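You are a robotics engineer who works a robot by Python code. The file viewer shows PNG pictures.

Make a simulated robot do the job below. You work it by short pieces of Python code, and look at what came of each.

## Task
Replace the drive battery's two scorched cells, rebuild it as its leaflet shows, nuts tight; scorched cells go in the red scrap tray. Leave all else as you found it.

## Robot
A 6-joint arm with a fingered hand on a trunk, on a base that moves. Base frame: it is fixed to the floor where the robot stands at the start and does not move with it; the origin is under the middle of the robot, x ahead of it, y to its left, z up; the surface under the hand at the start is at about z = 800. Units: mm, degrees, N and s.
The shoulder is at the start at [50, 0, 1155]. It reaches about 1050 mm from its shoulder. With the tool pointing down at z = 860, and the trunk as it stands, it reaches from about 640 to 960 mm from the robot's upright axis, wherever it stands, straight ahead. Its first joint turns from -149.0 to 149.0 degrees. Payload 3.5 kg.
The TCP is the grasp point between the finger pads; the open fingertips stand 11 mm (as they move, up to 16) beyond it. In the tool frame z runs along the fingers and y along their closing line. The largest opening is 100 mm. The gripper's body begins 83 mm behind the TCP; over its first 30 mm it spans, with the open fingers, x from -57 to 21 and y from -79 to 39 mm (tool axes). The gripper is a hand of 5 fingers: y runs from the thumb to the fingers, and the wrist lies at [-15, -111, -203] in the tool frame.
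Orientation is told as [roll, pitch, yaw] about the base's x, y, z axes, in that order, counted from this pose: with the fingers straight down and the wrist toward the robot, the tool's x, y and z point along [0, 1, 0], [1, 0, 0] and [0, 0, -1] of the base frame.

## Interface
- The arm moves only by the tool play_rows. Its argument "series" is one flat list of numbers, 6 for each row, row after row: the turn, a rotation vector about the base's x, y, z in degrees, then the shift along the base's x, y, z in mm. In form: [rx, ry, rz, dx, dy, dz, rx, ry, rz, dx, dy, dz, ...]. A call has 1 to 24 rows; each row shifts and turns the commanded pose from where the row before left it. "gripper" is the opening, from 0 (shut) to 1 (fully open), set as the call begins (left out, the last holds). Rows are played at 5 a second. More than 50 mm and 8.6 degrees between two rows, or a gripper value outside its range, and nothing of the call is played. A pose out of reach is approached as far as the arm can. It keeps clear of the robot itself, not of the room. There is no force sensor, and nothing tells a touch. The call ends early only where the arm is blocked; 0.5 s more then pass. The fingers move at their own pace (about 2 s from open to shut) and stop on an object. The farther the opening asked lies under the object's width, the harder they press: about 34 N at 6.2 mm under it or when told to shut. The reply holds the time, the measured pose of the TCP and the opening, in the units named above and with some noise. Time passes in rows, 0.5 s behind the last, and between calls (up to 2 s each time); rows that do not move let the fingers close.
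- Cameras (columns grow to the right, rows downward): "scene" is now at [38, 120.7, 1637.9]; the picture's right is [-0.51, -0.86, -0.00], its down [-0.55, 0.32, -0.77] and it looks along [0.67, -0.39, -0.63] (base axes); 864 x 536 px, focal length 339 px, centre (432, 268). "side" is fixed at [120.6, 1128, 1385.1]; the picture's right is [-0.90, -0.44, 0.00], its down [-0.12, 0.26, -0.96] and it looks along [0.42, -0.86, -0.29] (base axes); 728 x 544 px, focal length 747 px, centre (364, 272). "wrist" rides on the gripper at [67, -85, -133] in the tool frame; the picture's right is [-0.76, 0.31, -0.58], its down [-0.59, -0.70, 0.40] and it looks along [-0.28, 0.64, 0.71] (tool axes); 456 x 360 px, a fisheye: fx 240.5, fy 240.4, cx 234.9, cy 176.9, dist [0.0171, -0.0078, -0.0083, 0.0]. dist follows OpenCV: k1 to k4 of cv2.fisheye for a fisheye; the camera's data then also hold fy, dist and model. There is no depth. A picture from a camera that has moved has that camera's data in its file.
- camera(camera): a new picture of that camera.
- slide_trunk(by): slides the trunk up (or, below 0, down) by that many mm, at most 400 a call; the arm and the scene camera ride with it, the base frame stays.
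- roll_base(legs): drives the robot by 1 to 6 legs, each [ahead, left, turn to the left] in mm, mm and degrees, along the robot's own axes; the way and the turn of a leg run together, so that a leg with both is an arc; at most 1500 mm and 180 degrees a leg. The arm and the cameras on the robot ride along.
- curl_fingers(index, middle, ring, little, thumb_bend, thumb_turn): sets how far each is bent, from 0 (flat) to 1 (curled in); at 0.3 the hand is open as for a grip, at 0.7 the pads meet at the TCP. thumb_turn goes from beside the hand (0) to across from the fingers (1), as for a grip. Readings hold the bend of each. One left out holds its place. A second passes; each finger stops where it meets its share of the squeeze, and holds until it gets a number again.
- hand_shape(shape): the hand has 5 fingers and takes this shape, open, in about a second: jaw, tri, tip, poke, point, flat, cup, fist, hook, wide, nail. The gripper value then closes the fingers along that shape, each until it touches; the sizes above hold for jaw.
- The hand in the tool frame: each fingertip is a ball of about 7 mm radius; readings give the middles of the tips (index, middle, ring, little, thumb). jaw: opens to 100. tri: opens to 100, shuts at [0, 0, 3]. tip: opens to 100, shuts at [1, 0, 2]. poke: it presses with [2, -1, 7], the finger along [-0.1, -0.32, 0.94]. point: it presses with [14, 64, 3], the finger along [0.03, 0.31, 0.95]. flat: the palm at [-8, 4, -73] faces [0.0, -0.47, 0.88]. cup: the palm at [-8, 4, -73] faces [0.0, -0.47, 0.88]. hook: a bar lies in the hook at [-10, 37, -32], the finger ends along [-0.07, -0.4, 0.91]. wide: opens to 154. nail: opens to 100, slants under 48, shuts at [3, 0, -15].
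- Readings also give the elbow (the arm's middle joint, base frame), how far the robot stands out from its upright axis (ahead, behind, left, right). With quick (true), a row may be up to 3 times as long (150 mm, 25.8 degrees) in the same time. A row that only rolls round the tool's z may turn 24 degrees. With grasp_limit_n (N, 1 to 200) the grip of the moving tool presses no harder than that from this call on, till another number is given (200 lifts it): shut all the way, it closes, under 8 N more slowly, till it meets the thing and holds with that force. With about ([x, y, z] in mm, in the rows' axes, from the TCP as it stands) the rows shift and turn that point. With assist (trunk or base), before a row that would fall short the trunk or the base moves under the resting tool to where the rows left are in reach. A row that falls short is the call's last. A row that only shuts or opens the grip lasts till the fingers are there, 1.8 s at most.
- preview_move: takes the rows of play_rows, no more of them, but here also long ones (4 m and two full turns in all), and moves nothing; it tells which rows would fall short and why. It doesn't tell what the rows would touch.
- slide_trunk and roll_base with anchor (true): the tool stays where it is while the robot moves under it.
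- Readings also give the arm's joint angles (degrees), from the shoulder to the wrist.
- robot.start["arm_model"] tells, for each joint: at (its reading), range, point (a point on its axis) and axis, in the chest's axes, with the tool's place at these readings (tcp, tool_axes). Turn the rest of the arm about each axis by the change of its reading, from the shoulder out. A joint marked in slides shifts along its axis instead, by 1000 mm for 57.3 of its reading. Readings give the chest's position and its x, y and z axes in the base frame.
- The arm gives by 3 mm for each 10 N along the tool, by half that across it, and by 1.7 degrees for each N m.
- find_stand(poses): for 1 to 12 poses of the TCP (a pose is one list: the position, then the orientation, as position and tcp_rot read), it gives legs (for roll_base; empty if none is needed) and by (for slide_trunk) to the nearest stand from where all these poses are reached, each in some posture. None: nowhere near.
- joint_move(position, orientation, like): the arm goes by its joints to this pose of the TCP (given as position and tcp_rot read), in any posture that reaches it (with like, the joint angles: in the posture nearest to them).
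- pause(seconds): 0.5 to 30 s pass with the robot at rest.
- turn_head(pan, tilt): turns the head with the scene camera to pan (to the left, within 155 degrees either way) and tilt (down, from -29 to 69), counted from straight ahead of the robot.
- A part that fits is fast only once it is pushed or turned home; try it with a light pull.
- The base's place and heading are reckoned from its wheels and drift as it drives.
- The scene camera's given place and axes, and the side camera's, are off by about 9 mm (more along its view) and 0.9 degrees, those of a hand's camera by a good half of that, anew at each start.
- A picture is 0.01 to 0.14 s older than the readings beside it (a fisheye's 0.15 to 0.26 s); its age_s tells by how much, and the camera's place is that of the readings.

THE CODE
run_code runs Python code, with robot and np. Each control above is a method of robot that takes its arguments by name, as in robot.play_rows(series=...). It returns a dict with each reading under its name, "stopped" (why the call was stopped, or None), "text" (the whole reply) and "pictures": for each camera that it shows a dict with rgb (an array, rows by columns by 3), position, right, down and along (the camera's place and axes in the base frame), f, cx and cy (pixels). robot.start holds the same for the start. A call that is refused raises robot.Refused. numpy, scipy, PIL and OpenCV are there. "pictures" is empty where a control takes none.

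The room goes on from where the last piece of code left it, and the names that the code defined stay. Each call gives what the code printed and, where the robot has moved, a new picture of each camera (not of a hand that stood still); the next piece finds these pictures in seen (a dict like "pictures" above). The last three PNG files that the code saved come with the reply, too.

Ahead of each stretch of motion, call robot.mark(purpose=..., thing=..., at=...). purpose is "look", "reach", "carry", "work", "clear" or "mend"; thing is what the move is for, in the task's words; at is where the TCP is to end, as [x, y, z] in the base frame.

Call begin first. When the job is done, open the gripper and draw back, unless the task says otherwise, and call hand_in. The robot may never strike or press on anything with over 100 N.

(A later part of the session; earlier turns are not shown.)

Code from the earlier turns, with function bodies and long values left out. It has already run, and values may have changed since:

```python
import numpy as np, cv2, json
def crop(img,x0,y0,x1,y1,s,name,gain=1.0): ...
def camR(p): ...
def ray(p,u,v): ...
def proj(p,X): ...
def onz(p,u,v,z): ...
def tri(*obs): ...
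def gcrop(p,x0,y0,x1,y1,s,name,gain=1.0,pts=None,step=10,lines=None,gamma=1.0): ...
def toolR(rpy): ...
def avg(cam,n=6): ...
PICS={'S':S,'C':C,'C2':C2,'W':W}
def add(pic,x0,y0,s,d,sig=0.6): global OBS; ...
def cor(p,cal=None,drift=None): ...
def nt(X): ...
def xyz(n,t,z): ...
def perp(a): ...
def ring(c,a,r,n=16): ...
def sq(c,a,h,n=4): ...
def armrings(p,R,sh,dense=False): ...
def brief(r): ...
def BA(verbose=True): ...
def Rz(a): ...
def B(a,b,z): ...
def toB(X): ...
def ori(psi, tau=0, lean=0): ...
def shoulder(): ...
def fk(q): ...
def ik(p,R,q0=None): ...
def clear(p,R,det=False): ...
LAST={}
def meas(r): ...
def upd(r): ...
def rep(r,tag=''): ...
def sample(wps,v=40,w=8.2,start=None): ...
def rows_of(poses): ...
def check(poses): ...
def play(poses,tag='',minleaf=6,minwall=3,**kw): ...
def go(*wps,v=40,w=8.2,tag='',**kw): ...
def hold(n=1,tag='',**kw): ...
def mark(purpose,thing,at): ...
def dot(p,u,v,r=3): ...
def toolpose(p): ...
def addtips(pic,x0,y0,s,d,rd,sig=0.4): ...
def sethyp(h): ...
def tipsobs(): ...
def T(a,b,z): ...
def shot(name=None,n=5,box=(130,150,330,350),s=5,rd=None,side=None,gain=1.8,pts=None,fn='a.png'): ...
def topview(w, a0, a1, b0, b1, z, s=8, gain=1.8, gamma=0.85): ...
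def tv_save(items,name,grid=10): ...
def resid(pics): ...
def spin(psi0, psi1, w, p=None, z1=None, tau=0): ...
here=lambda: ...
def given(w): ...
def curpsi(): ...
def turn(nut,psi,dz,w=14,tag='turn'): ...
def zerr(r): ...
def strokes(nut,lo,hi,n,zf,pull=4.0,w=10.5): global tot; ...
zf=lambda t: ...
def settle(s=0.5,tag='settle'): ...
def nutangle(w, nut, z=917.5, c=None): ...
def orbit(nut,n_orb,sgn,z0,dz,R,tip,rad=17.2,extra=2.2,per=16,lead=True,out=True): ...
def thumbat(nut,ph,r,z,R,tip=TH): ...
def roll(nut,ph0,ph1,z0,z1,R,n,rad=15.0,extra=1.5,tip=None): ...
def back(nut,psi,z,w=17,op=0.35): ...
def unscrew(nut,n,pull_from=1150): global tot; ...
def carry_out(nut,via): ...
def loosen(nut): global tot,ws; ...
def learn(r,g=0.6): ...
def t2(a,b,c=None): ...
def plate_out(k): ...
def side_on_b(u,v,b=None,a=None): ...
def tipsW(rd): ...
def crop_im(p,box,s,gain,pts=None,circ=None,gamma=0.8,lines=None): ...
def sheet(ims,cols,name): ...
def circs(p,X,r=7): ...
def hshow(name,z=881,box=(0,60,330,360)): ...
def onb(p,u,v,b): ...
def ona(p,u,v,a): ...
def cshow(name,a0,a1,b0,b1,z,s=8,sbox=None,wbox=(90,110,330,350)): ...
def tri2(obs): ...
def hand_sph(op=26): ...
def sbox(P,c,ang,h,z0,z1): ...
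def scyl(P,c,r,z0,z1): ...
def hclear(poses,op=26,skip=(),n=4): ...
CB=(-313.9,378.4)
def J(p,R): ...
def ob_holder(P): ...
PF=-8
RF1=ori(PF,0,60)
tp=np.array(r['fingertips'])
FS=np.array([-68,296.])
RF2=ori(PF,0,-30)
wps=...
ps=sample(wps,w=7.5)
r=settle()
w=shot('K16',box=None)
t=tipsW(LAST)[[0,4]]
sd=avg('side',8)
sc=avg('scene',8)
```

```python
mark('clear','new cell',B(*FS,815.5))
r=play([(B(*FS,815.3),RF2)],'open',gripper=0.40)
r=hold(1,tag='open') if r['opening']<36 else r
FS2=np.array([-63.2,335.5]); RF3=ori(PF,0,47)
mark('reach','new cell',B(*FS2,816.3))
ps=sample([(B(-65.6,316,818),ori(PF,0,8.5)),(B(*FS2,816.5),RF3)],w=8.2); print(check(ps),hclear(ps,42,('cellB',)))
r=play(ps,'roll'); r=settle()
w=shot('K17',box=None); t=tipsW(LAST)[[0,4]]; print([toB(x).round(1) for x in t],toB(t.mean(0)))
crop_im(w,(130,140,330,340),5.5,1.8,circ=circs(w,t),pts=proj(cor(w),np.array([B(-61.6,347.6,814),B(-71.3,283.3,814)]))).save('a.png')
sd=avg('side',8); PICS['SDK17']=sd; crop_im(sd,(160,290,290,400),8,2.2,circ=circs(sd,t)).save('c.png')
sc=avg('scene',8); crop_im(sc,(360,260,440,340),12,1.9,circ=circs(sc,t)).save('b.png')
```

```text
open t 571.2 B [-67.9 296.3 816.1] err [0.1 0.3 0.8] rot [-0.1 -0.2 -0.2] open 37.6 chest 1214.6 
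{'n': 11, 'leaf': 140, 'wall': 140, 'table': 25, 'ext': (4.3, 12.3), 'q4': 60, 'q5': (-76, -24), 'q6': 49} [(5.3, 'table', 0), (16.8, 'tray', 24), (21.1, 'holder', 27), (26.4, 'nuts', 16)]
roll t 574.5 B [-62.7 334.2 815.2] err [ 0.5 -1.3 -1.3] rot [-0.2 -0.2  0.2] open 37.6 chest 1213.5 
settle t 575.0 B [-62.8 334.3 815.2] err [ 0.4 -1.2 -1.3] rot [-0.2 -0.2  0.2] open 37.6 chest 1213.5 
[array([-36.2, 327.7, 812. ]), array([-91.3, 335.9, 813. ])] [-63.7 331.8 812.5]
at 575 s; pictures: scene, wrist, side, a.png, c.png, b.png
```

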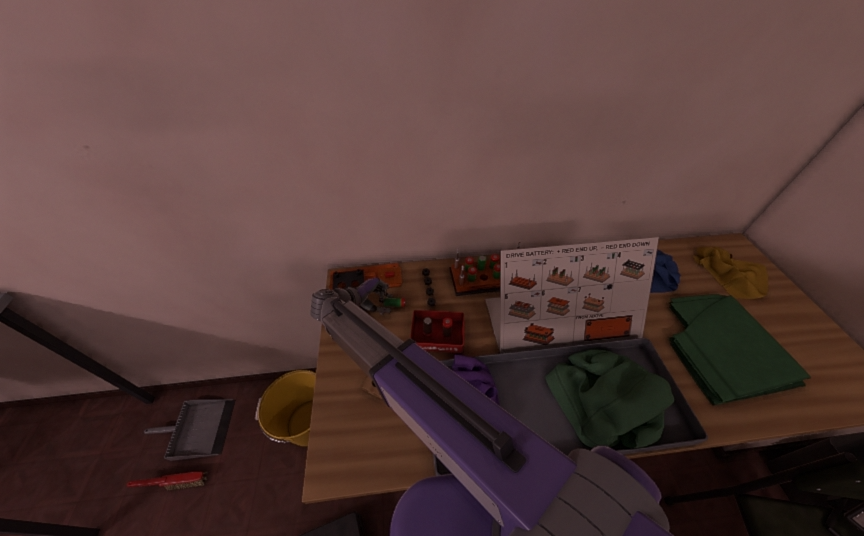

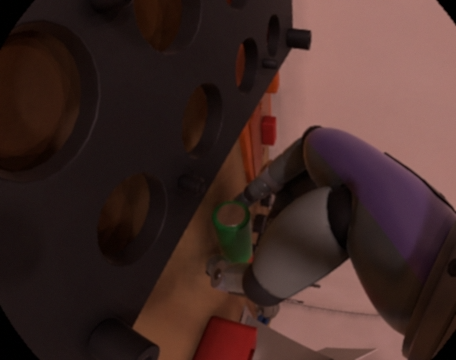

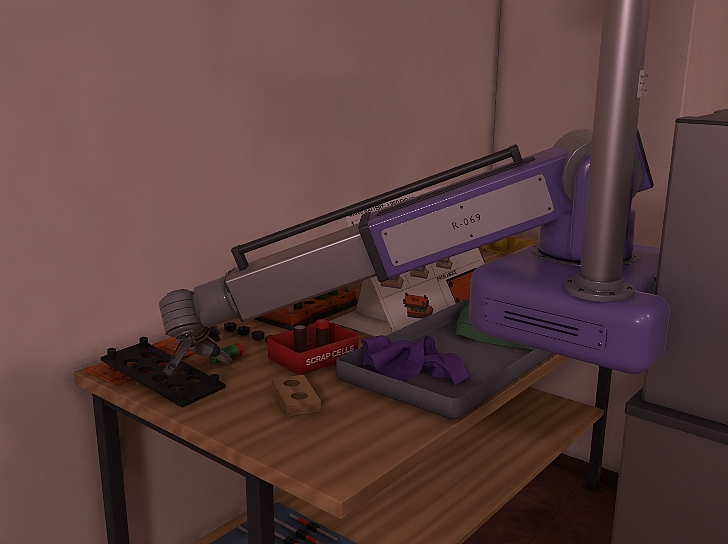

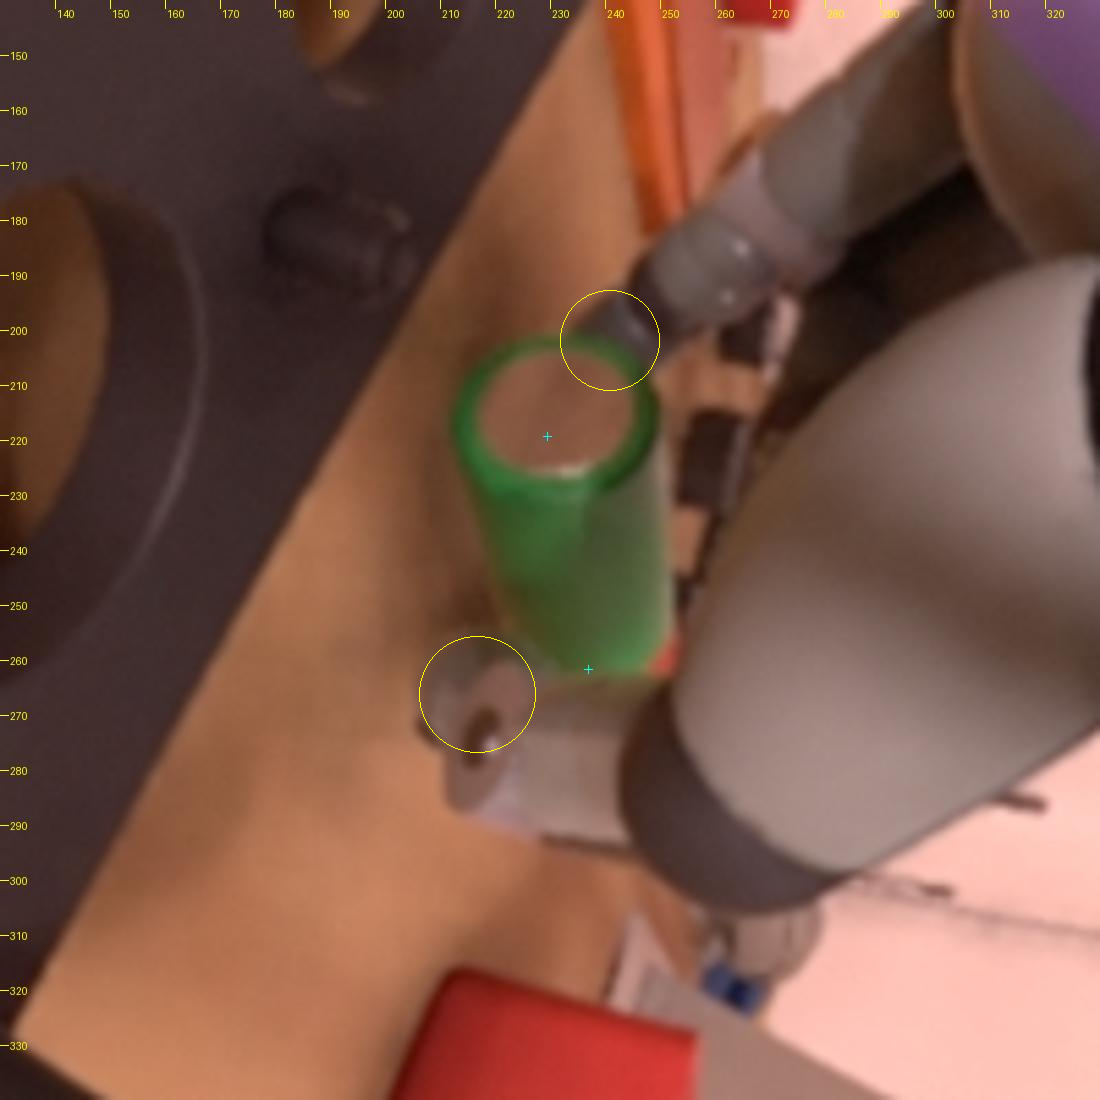

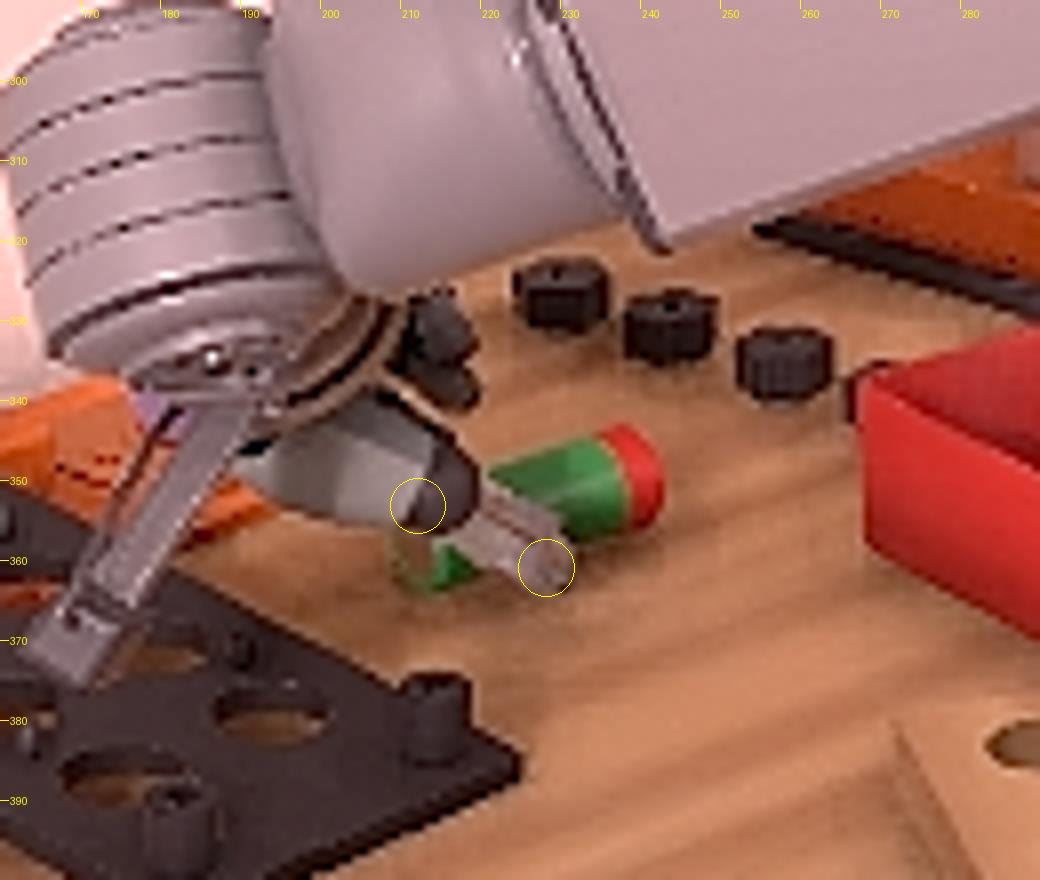

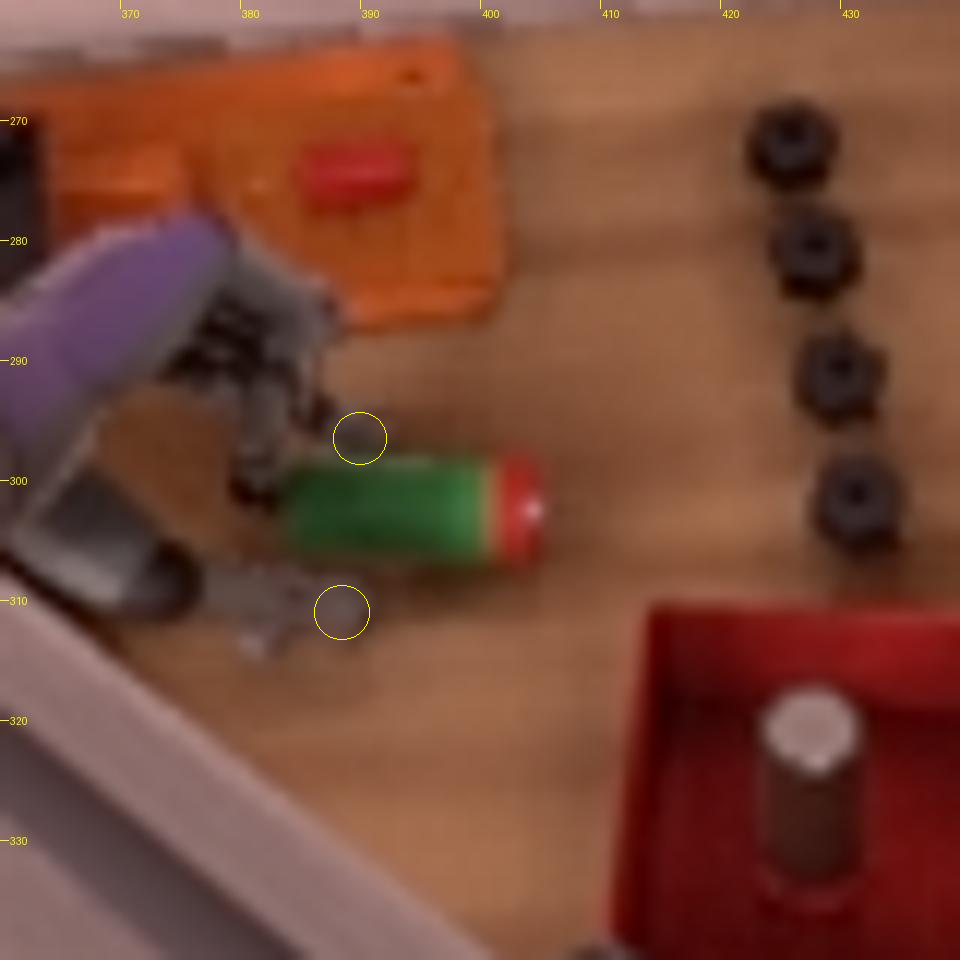

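```python
FS2=np.array([-60.8,335.6])
r=go((B(*FS2,818.0),RF3),tag='centre')
r=hold(1,tag='pinch',gripper=0.15,grasp_limit_n=16); print(r['fingertips'])
tp=np.array(r['fingertips']); assert 30<tp[0,1]-tp[4,1]<39
r=settle(); w=shot('K18',box=None)
RF4=ori(PF,0,-43); FS3=np.array([-62,322.])
mark('carry','new cell',B(*FS3,853))
wps=[(B(*FS2,826),ori(PF,0,45),6)]
for th in (20,40,60,75,90):
    wps.append((B(*(FS2+(FS3-FS2)*th/90),803.3+9+50*np.sin(np.radians(th))+13*np.cos(np.radians(th))),ori(PF,0,47-th)))
ps=sample(wps,w=7.5); print(check(ps),hclear(ps,26,('cellB',)))
r=play(ps,'turn 2'); r=settle(); print(r['fingertips'])
w=shot('K19',box=None); t=tipsW(LAST)[[0,4]]; print([toB(x).round(1) for x in t],toB(t.mean(0)))
sheet([crop_im(PICS[k],(150,170,300,300),3.8,2.0) for k in ('K18','K19')],2,'a.png')
sd=avg('side',8); PICS['SDK19']=sd; crop_im(sd,(190,300,260,380),13,2.2,circ=circs(sd,t)).save('c.png')
sc=avg('scene',8); crop_im(sc,(360,260,440,340),12,1.9,circ=circs(sc,t)).save('b.png')
```

```text
centre t 575.6 B [-60.9 334.1 816.7] err [-0.1 -1.5 -1.3] rot [-0.2 -0.2  0.2] open 37.6 chest 1213.5 
pinch t 576.9 B [-60.9 334.2 816.6] err [-0.1 -1.4 -1.4] rot [-0.2 -0.2  0.2] open 18.8 chest 1213.5 
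[[-0.1, 16.1, 3.1], [-8.9, -15.6, -39.7], [-23.8, -18.0, -45.7], [-32.1, -16.1, -56.2], [-0.1, -18.8, 1.7]]
settle t 577.4 B [-60.9 334.1 816.8] err [-0.1 -1.5 -1.2] rot [-0.2 -0.2  0.1] open 18.5 chest 1213.5 
{'n': 15, 'leaf': 116, 'wall': 138, 'table': 30, 'ext': (3.7, 12.2), 'q4': 59, 'q5': (-75, -26), 'q6': 47} [(10.0, 'table', 0), (27.6, 'holder', 27), (34.4, 'lid', 3), (43.1, 'tray', 18)]
turn 2 t 580.9 B [-61.6 321.9 861.3] err [ 0.4 -0.1 -1. ] rot [-0.1 -0.1 -0.2] open 18.0 chest 1214.0 
settle t 581.4 B [-61.7 323.6 861.3] err [ 0.3  1.6 -1. ] rot [-0.1  0.  -0.2] open 18.0 chest 1214.0 
[[1.1, 16.4, 3.7], [-7.8, -15.9, -48.8], [-22.9, -18.4, -55.1], [-31.9, -17.4, -62.2], [0.2, -18.7, 2.7]]
[array([-45. , 324.6, 859.3]), array([-79.9, 328.2, 859.5])] [-62.4 326.4 859.4]
at 581 s; pictures: scene, wrist, side, a.png, c.png, b.png
```

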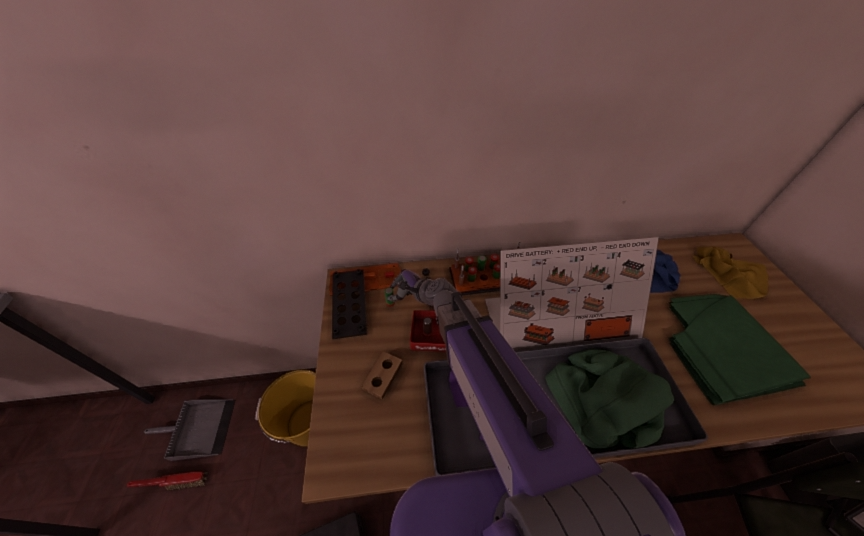

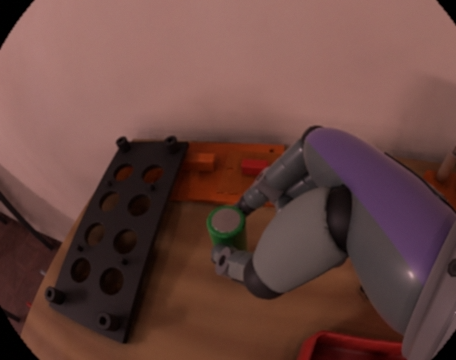

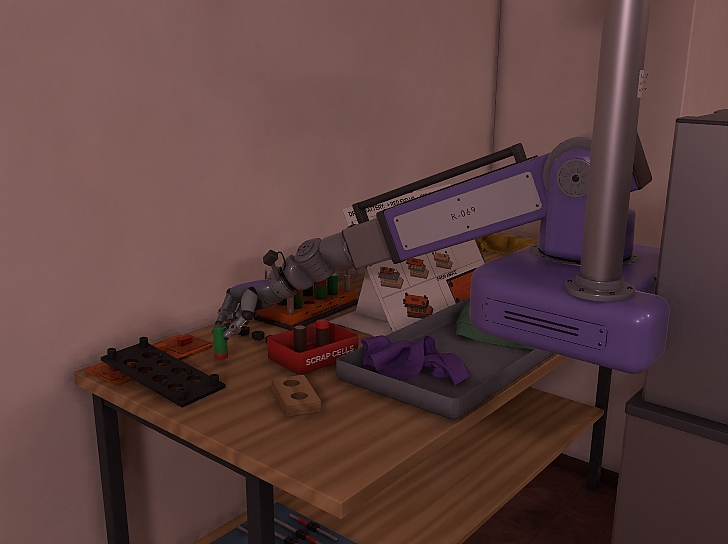

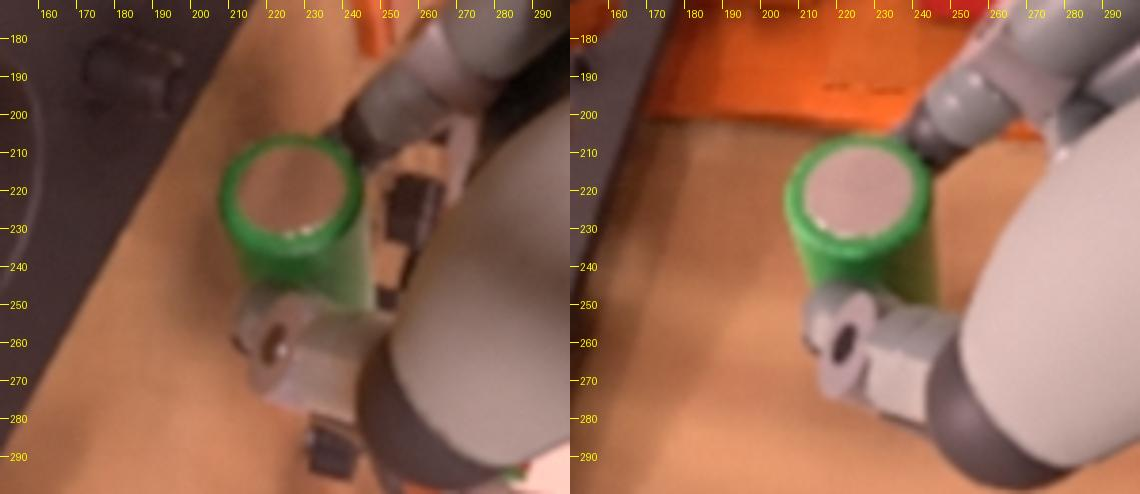

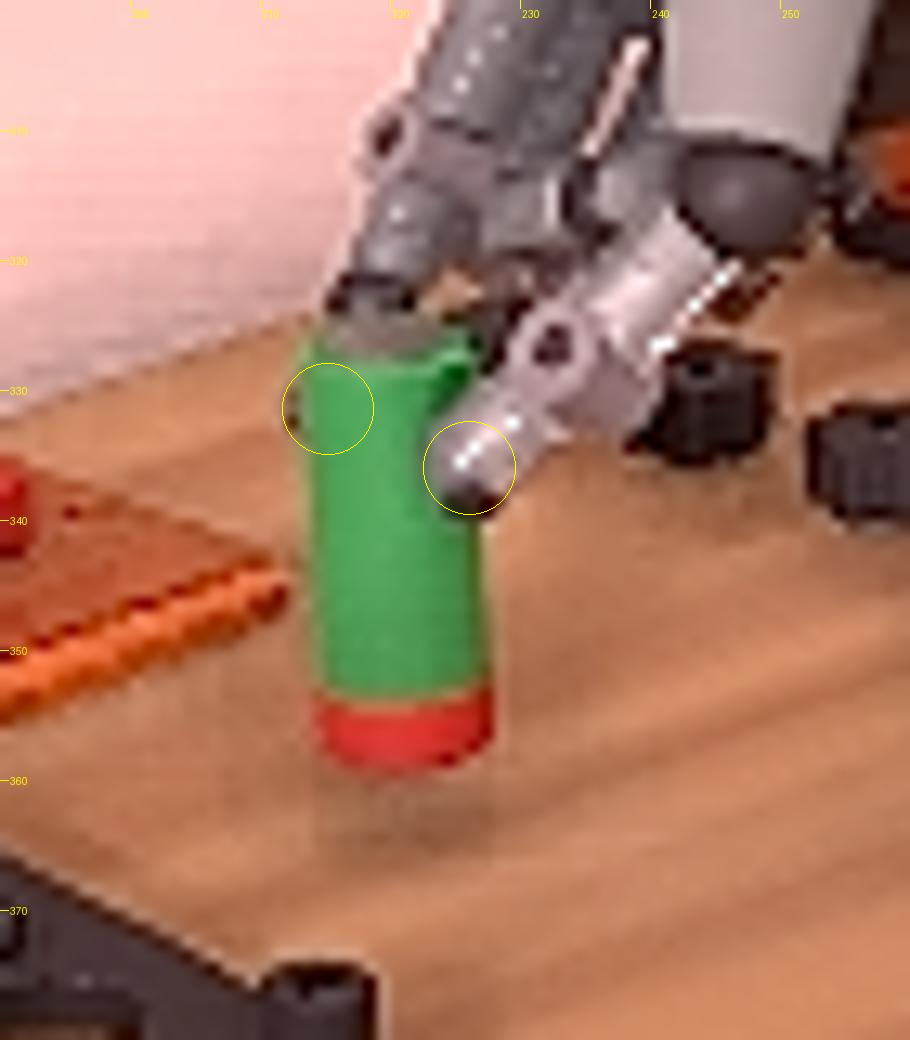

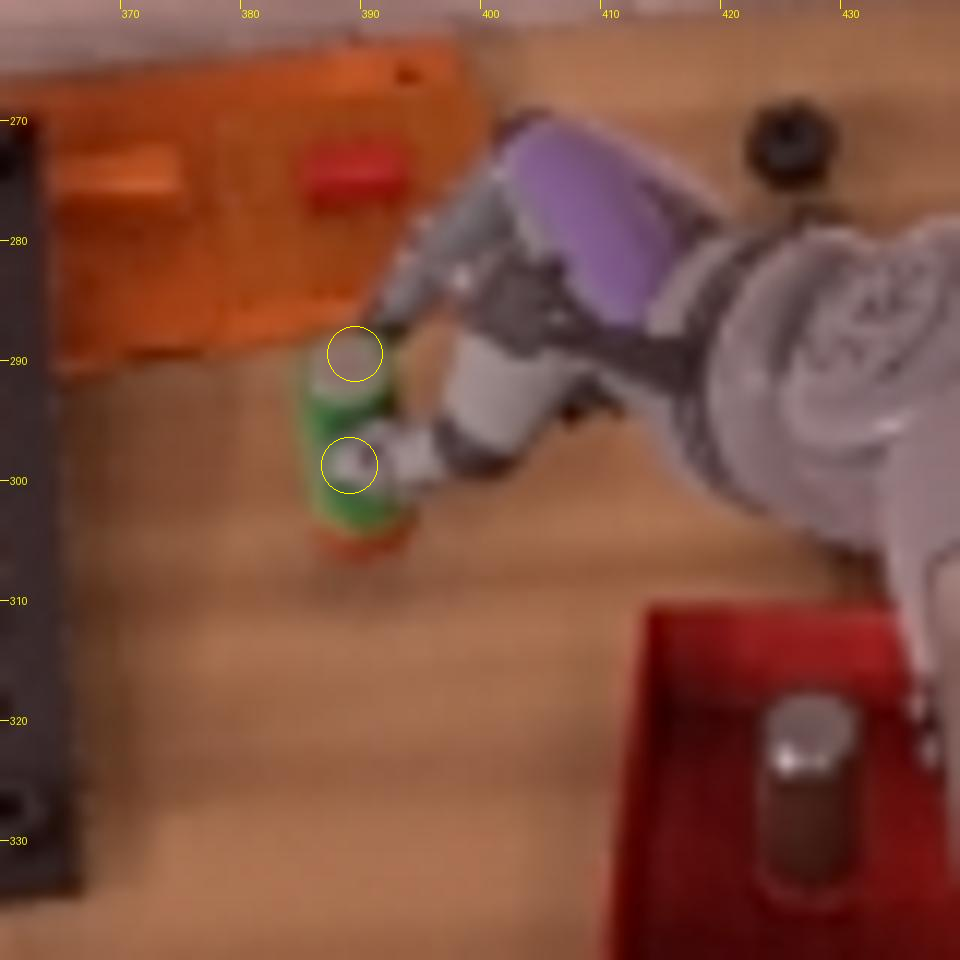

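```python
top,res=tri2([(sd,219.6,325.9),(sc,388.9,289.9),(w,226.0,219.8)]); print(top,res)
print(tri2([(sd,221.1,356.6),(sc,390.2,302.9)]))
X=np.array([B(top[0],top[1],top[2]-d) for d in (0,32,65)])
ring_=np.array([B(top[0]+13*np.cos(t),top[1]+13*np.sin(t),top[2]-65) for t in np.linspace(0,2*np.pi,25)])
crop_im(sd,(200,315,245,370),18,2.2,pts=proj(cor(sd),X),lines=[proj(cor(sd),ring_)]).save('c.png')
crop_im(sc,(375,280,405,315),26,1.9,pts=proj(cor(sc),X),lines=[proj(cor(sc),ring_)]).save('b.png')
```

```text
[-61.2 326.6 875.5] [array([ 0.1, -0.1]), array([-0.2,  0.6]), array([ 1. , -2.6])]
(array([-61.4, 328. , 812. ]), [array([-0.3, -0.2]), array([0.1, 0.2])])
at 581 s; pictures: c.png, b.png
```

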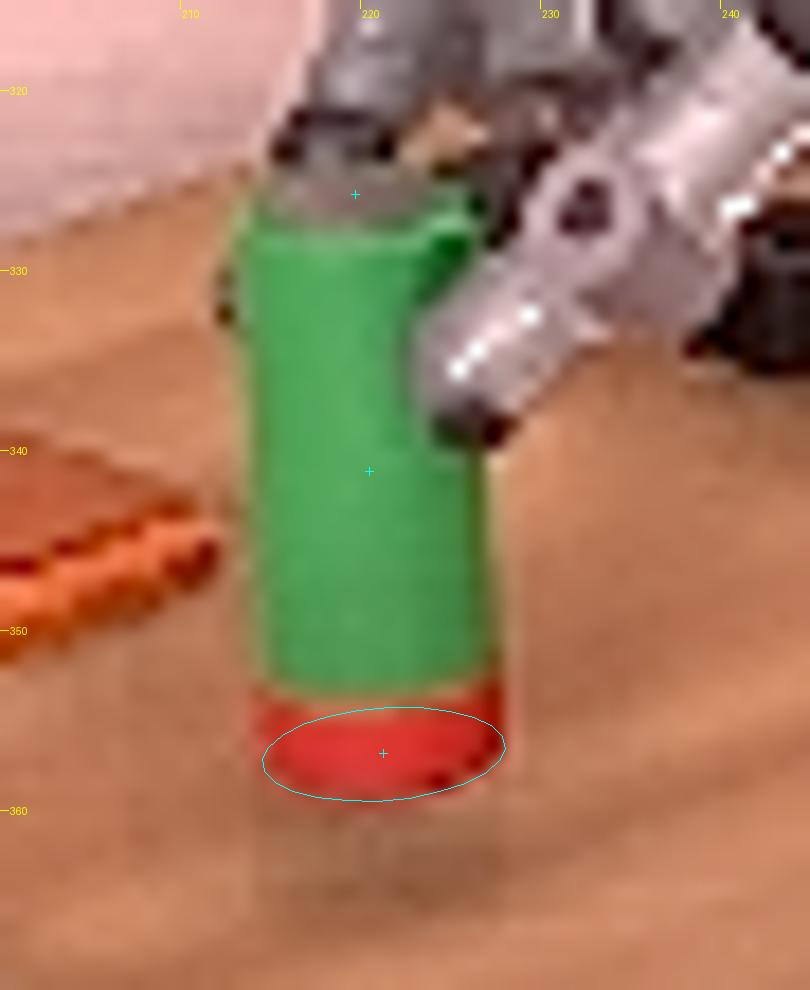

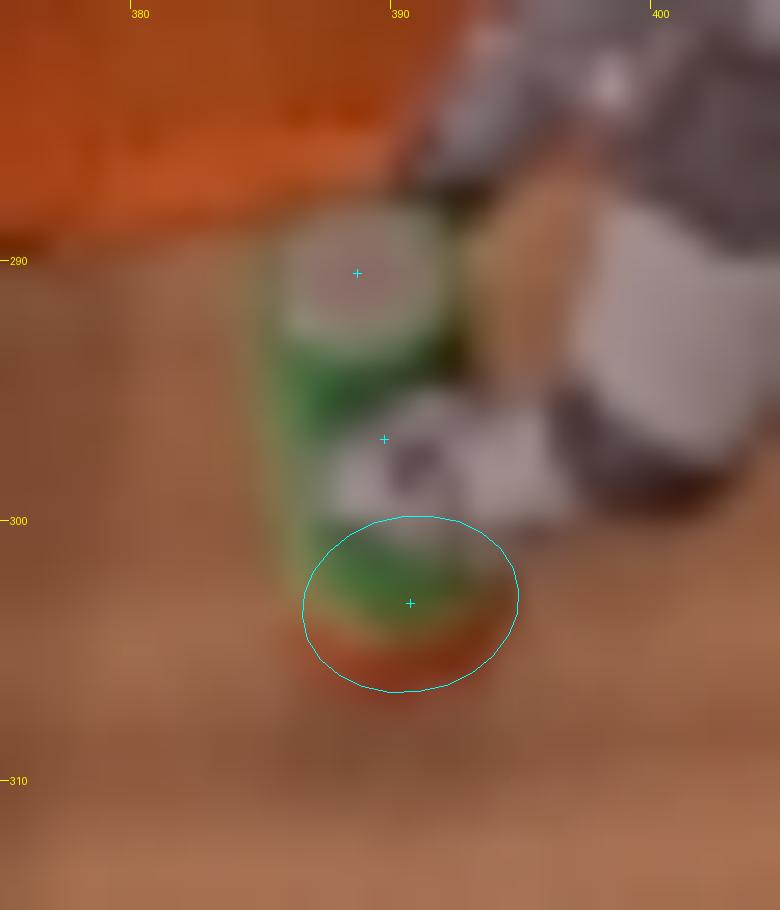

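```python
r=go((B(*FS3,856),RF4,4),(B(*FS3,852.4),RF4,1.8),tag='stand'); r=settle()
w=shot('K20',box=None); sd0=avg('side',6)
mark('clear','new cell',B(*FS3,852.4))
r=hold(1,tag='open',gripper=0.41)
sd1=avg('side',6)
sheet([crop_im(s_,(200,315,245,375),11,2.2) for s_ in (sd0,sd1)],2,'c.png')
w=shot('K21',box=None)
sheet([crop_im(PICS[k],(170,170,290,290),3.2,2.0) for k in ('K19','K20','K21')],3,'a.png')
```

```text
stand t 582.6 B [-62.8 321.7 851. ] err [-0.8 -0.3 -1.4] rot [-0.1 -0.1 -0.2] open 18.1 chest 1214.1 
settle t 583.1 B [-62.8 321.8 851. ] err [-0.8 -0.2 -1.4] rot [-0.1 -0.1 -0.2] open 18.1 chest 1214.0 
open t 584.8 B [-62.3 322.5 851.7] err [-0.3  0.5 -0.7] rot [-0.1  0.  -0.2] open 39.8 chest 1214.0
at 585 s; pictures: scene, wrist, side, c.png, a.png
```

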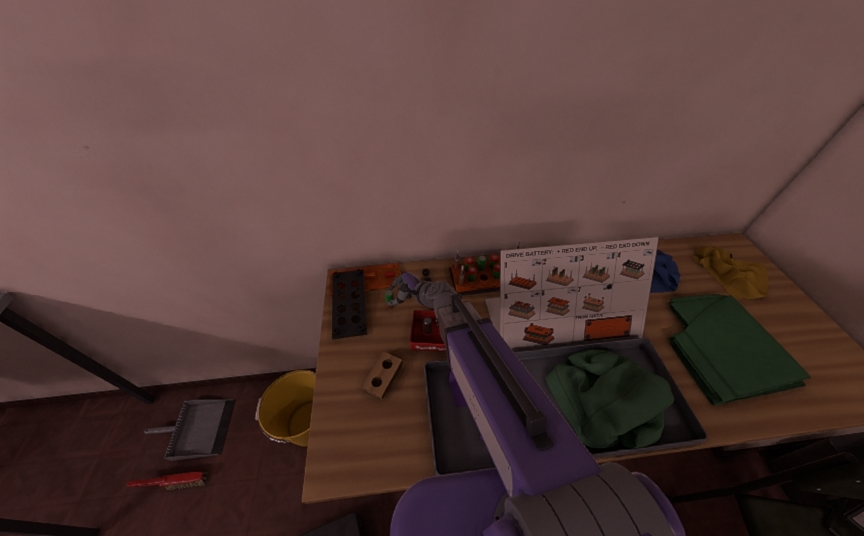

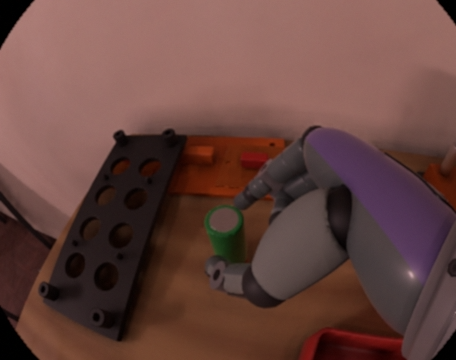

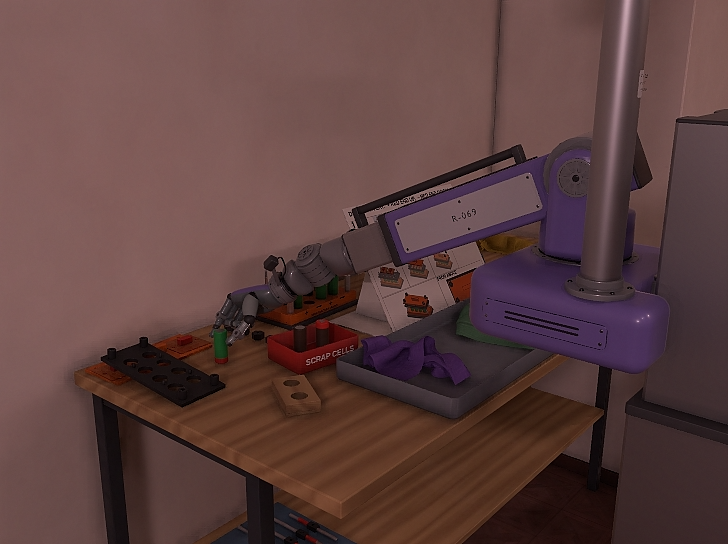

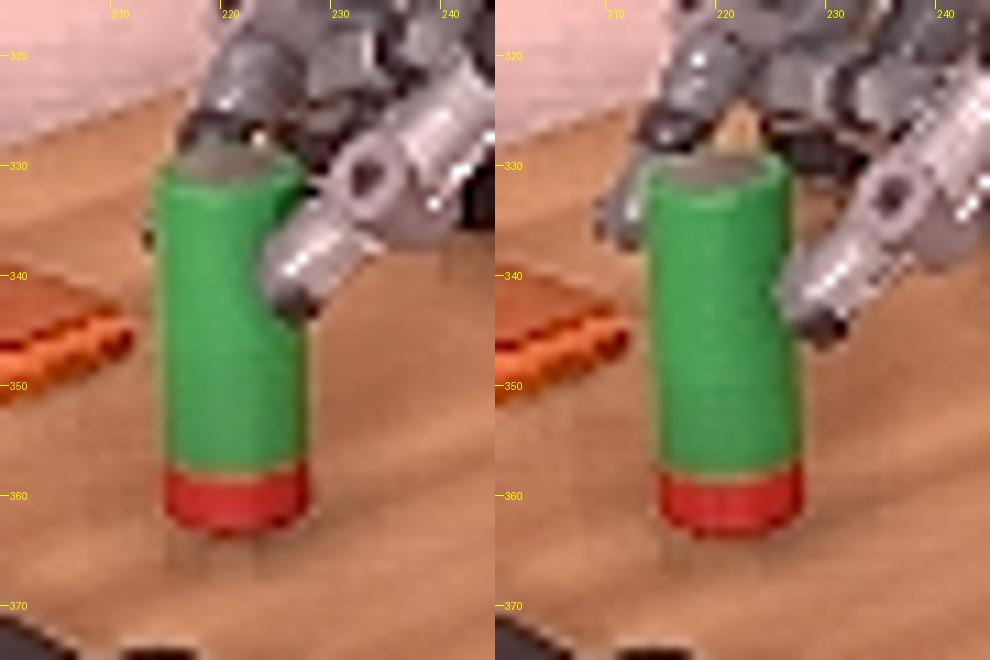

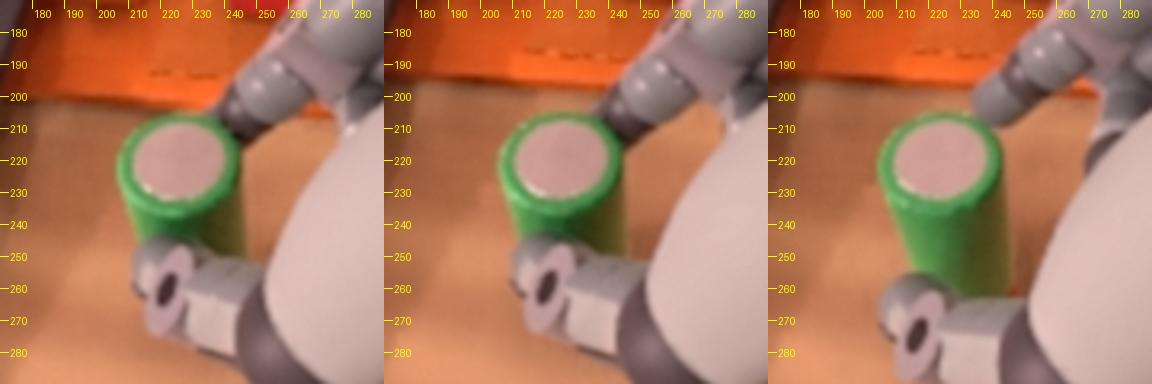

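```python
RC2=ori(-43,0,14)
mark('reach','new cell',B(-61,326.6,859.5))
ps=sample([(B(-61.2,326.6,860),RC2)],w=8.2); print(check(ps),hclear(ps,42,('cellB',)))
r=play(ps,'swing'); r=settle()
w,sd=cshow('K22',-110,-10,280,380,865.5,9)
print(toB(tipsW(LAST)[[0,4]].mean(0)))
```

```text
{'n': 10, 'leaf': 127, 'wall': 131, 'table': 55, 'ext': (3.8, 10.7), 'q4': 46, 'q5': (-79, -25), 'q6': 75} [(37.9, 'tray', 18), (42.6, 'table', 0), (52.4, 'lid', 0), (56.0, 'nuts', 19)]
swing t 587.3 B [-60.4 327.  859.1] err [ 0.8  0.4 -0.9] rot [ 0.  -0.1 -0.1] open 39.7 chest 1214.0 
settle t 587.8 B [-60.5 327.3 859.1] err [ 0.7  0.7 -0.9] rot [ 0.  -0.1 -0.1] open 39.7 chest 1214.0 
tips [array([-41.1, 307.1, 854.7]), array([-82.4, 347. , 856.7])]
[-61.7 327.  855.7]
at 588 s; pictures: scene, wrist, side, a.png, c.png, b.png
```

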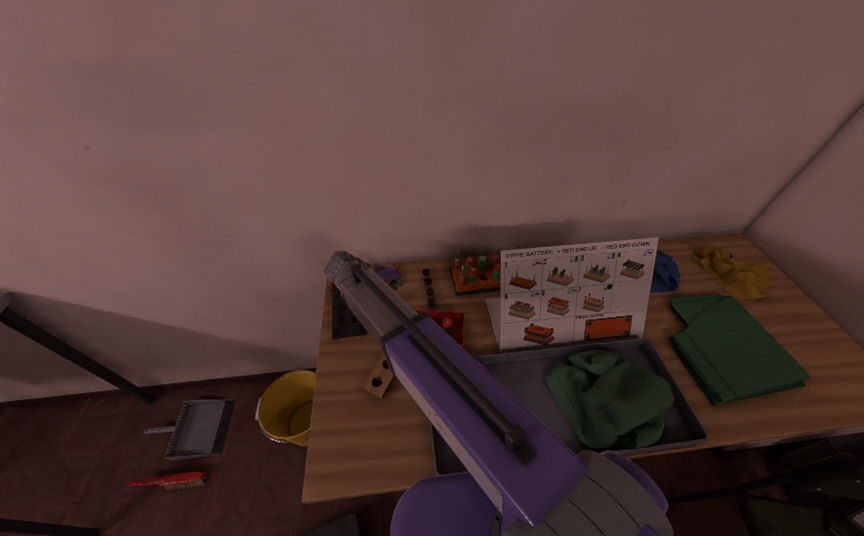

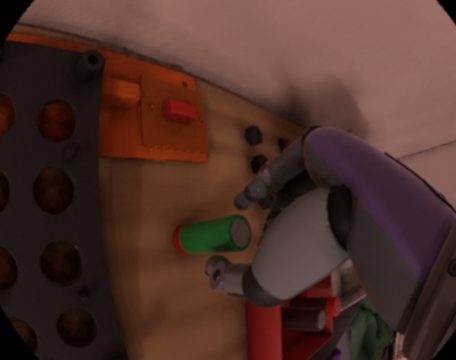

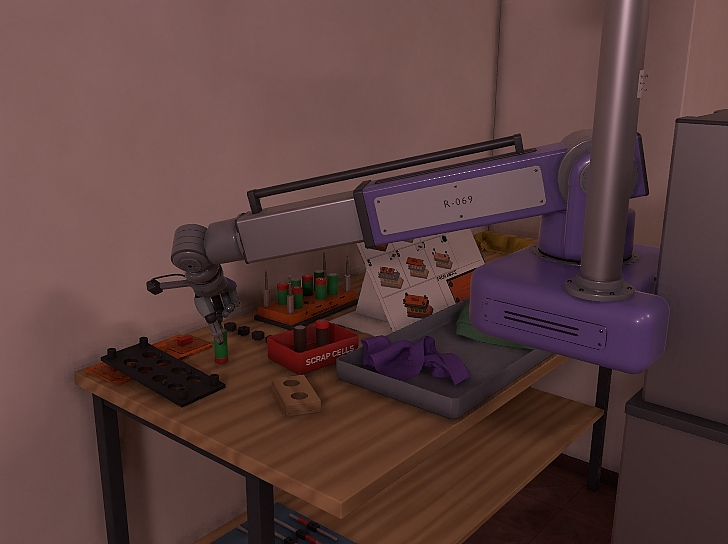

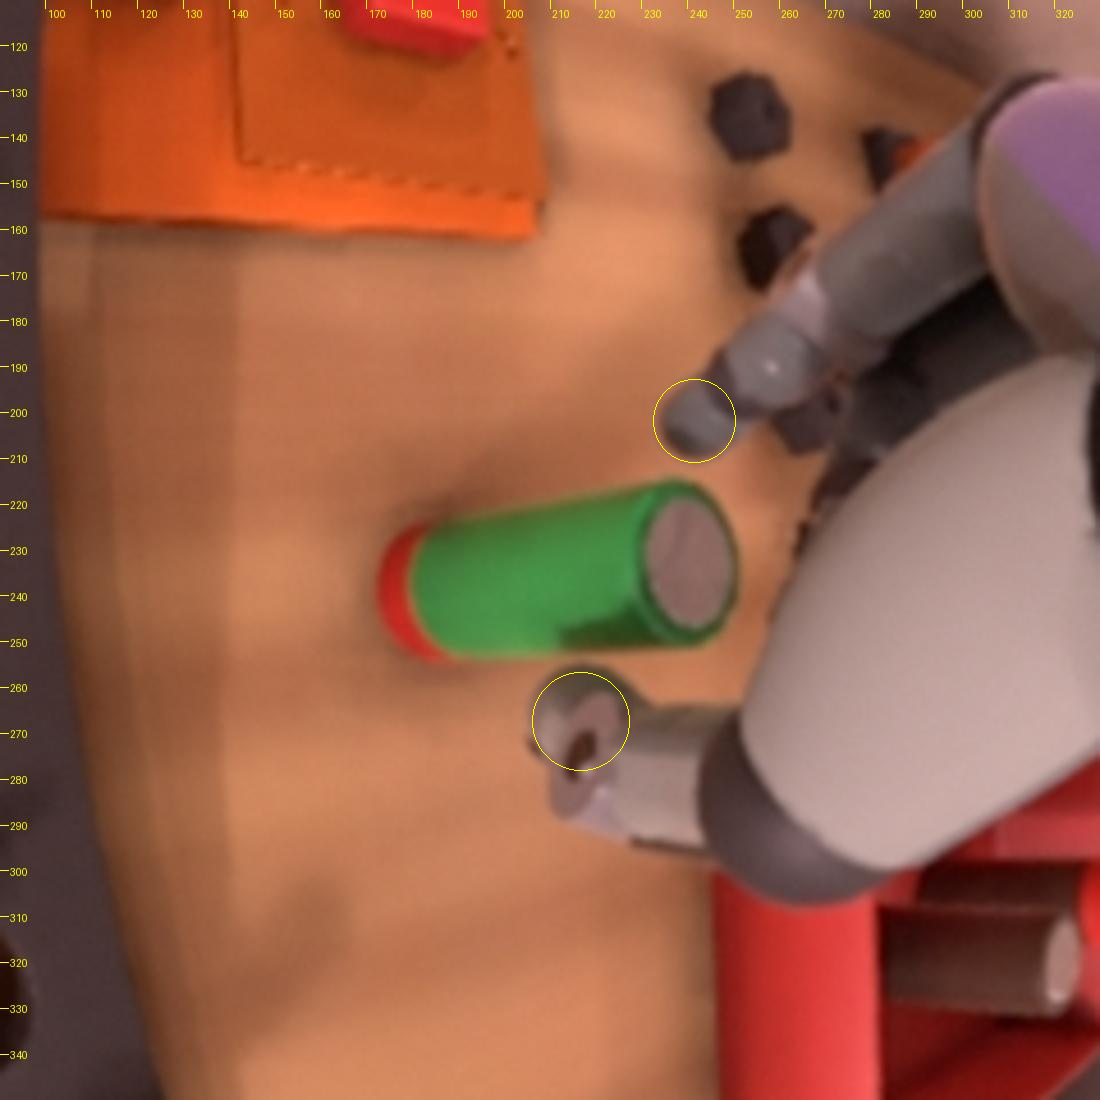

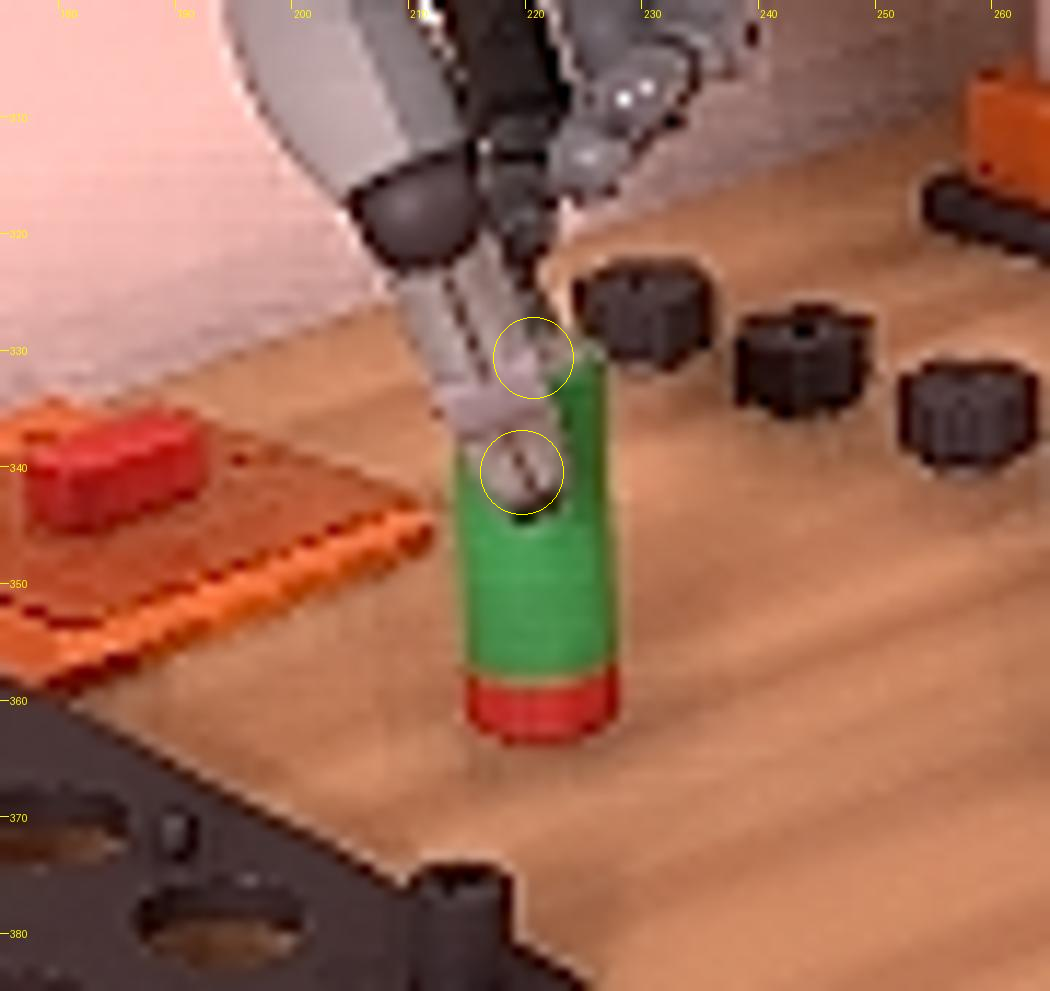

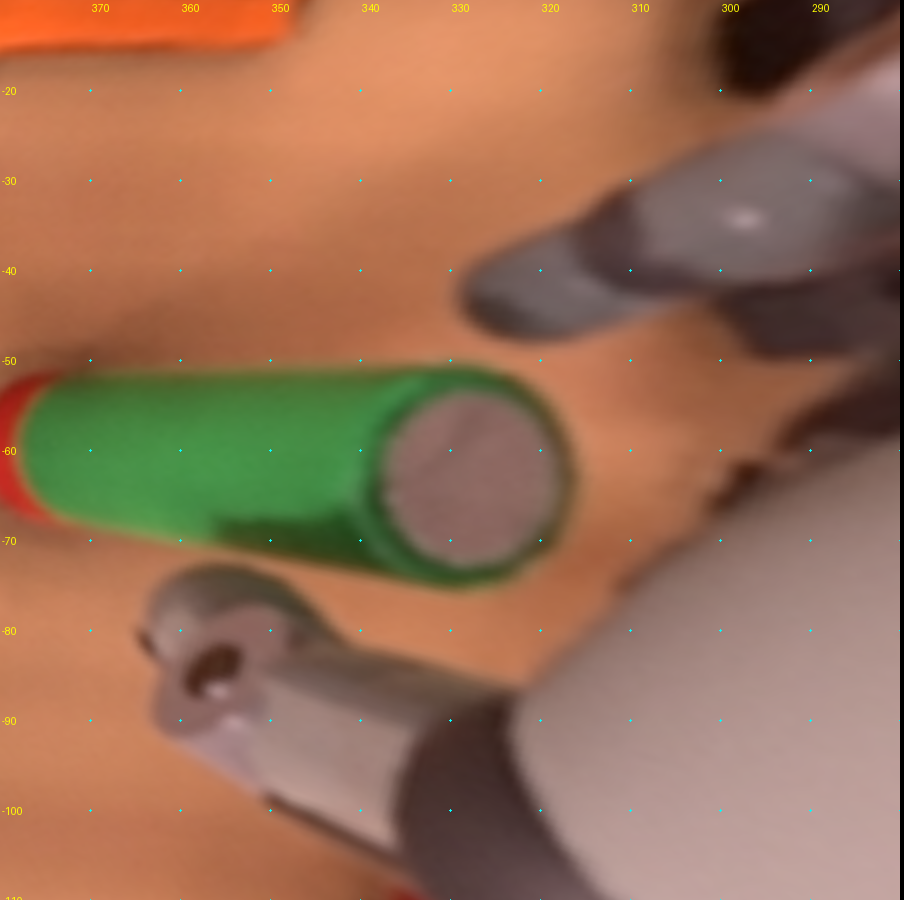

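```python
r=play([(B(-62.1,327.2,860),RC2)]*3,'pinch',gripper=0.15,grasp_limit_n=12)
tp=np.array(r['fingertips']); print(tp[[0,4]])
if tp[0,1]-tp[4,1]>37: r=hold(1,tag='pinch'); tp=np.array(r['fingertips'])
assert 30<tp[0,1]-tp[4,1]<37
mark('carry','new cell',B(-20.5,20.4,872))
wps=[(B(-62.5,325,880),RC2,12),(B(-68,260,930),RC2,34),(B(-72,150,955),RC2,40),(B(-66,80,957),RC2,34),(B(-26,27,955),RC2,26),(B(-20.4,20.4,935),RC2,18),(B(-20.4,20.4,898),RC2,13)]
ps=sample(wps); print(check(ps),hclear(ps[2:],26,('cF2','cellB')))
r=play(ps,'to pocket'); r=settle(); print(r['fingertips'])
w,sd=cshow('K23',-60,30,-20,90,833,9)
```

```text
pinch t 588.9 B [-62.6 328.  858.4] err [-0.5  0.8 -1.6] rot [ 0.1 -0.1 -0.1] open 26.0 chest 1214.0 
[[  0.   16.6   2.2]
 [ -0.4 -18.9   2. ]]
{'n': 17, 'leaf': 39, 'wall': 80, 'table': 87, 'ext': (5.4, 10.5), 'q4': 40, 'q5': (-80, -63), 'q6': 75} [(15.9, 'cB2', 0), (17.2, 'cF3', 0), (18.4, 'cF1', 21), (24.1, 'cB3', 0)]
to pocket t 593.1 B [-18.9  19.7 896.4] err [ 1.5 -0.7 -1.6] rot [-0.3 -0.   0.1] open 22.7 chest 1214.0 
settle t 593.6 B [-19.   19.7 896.4] err [ 1.4 -0.7 -1.6] rot [-0.3 -0.   0.1] open 22.7 chest 1214.0 
[[0.8, 15.9, 1.8], [-8.0, -15.2, -48.5], [-23.1, -19.5, -54.8], [-32.2, -17.1, -63.1], [1.0, -18.5, 2.4]]
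tips [array([ -7.2,   9.1, 894.5]), array([-32.3,  32.6, 893.8])]
at 594 s; pictures: scene, wrist, side, a.png, c.png, b.png
```

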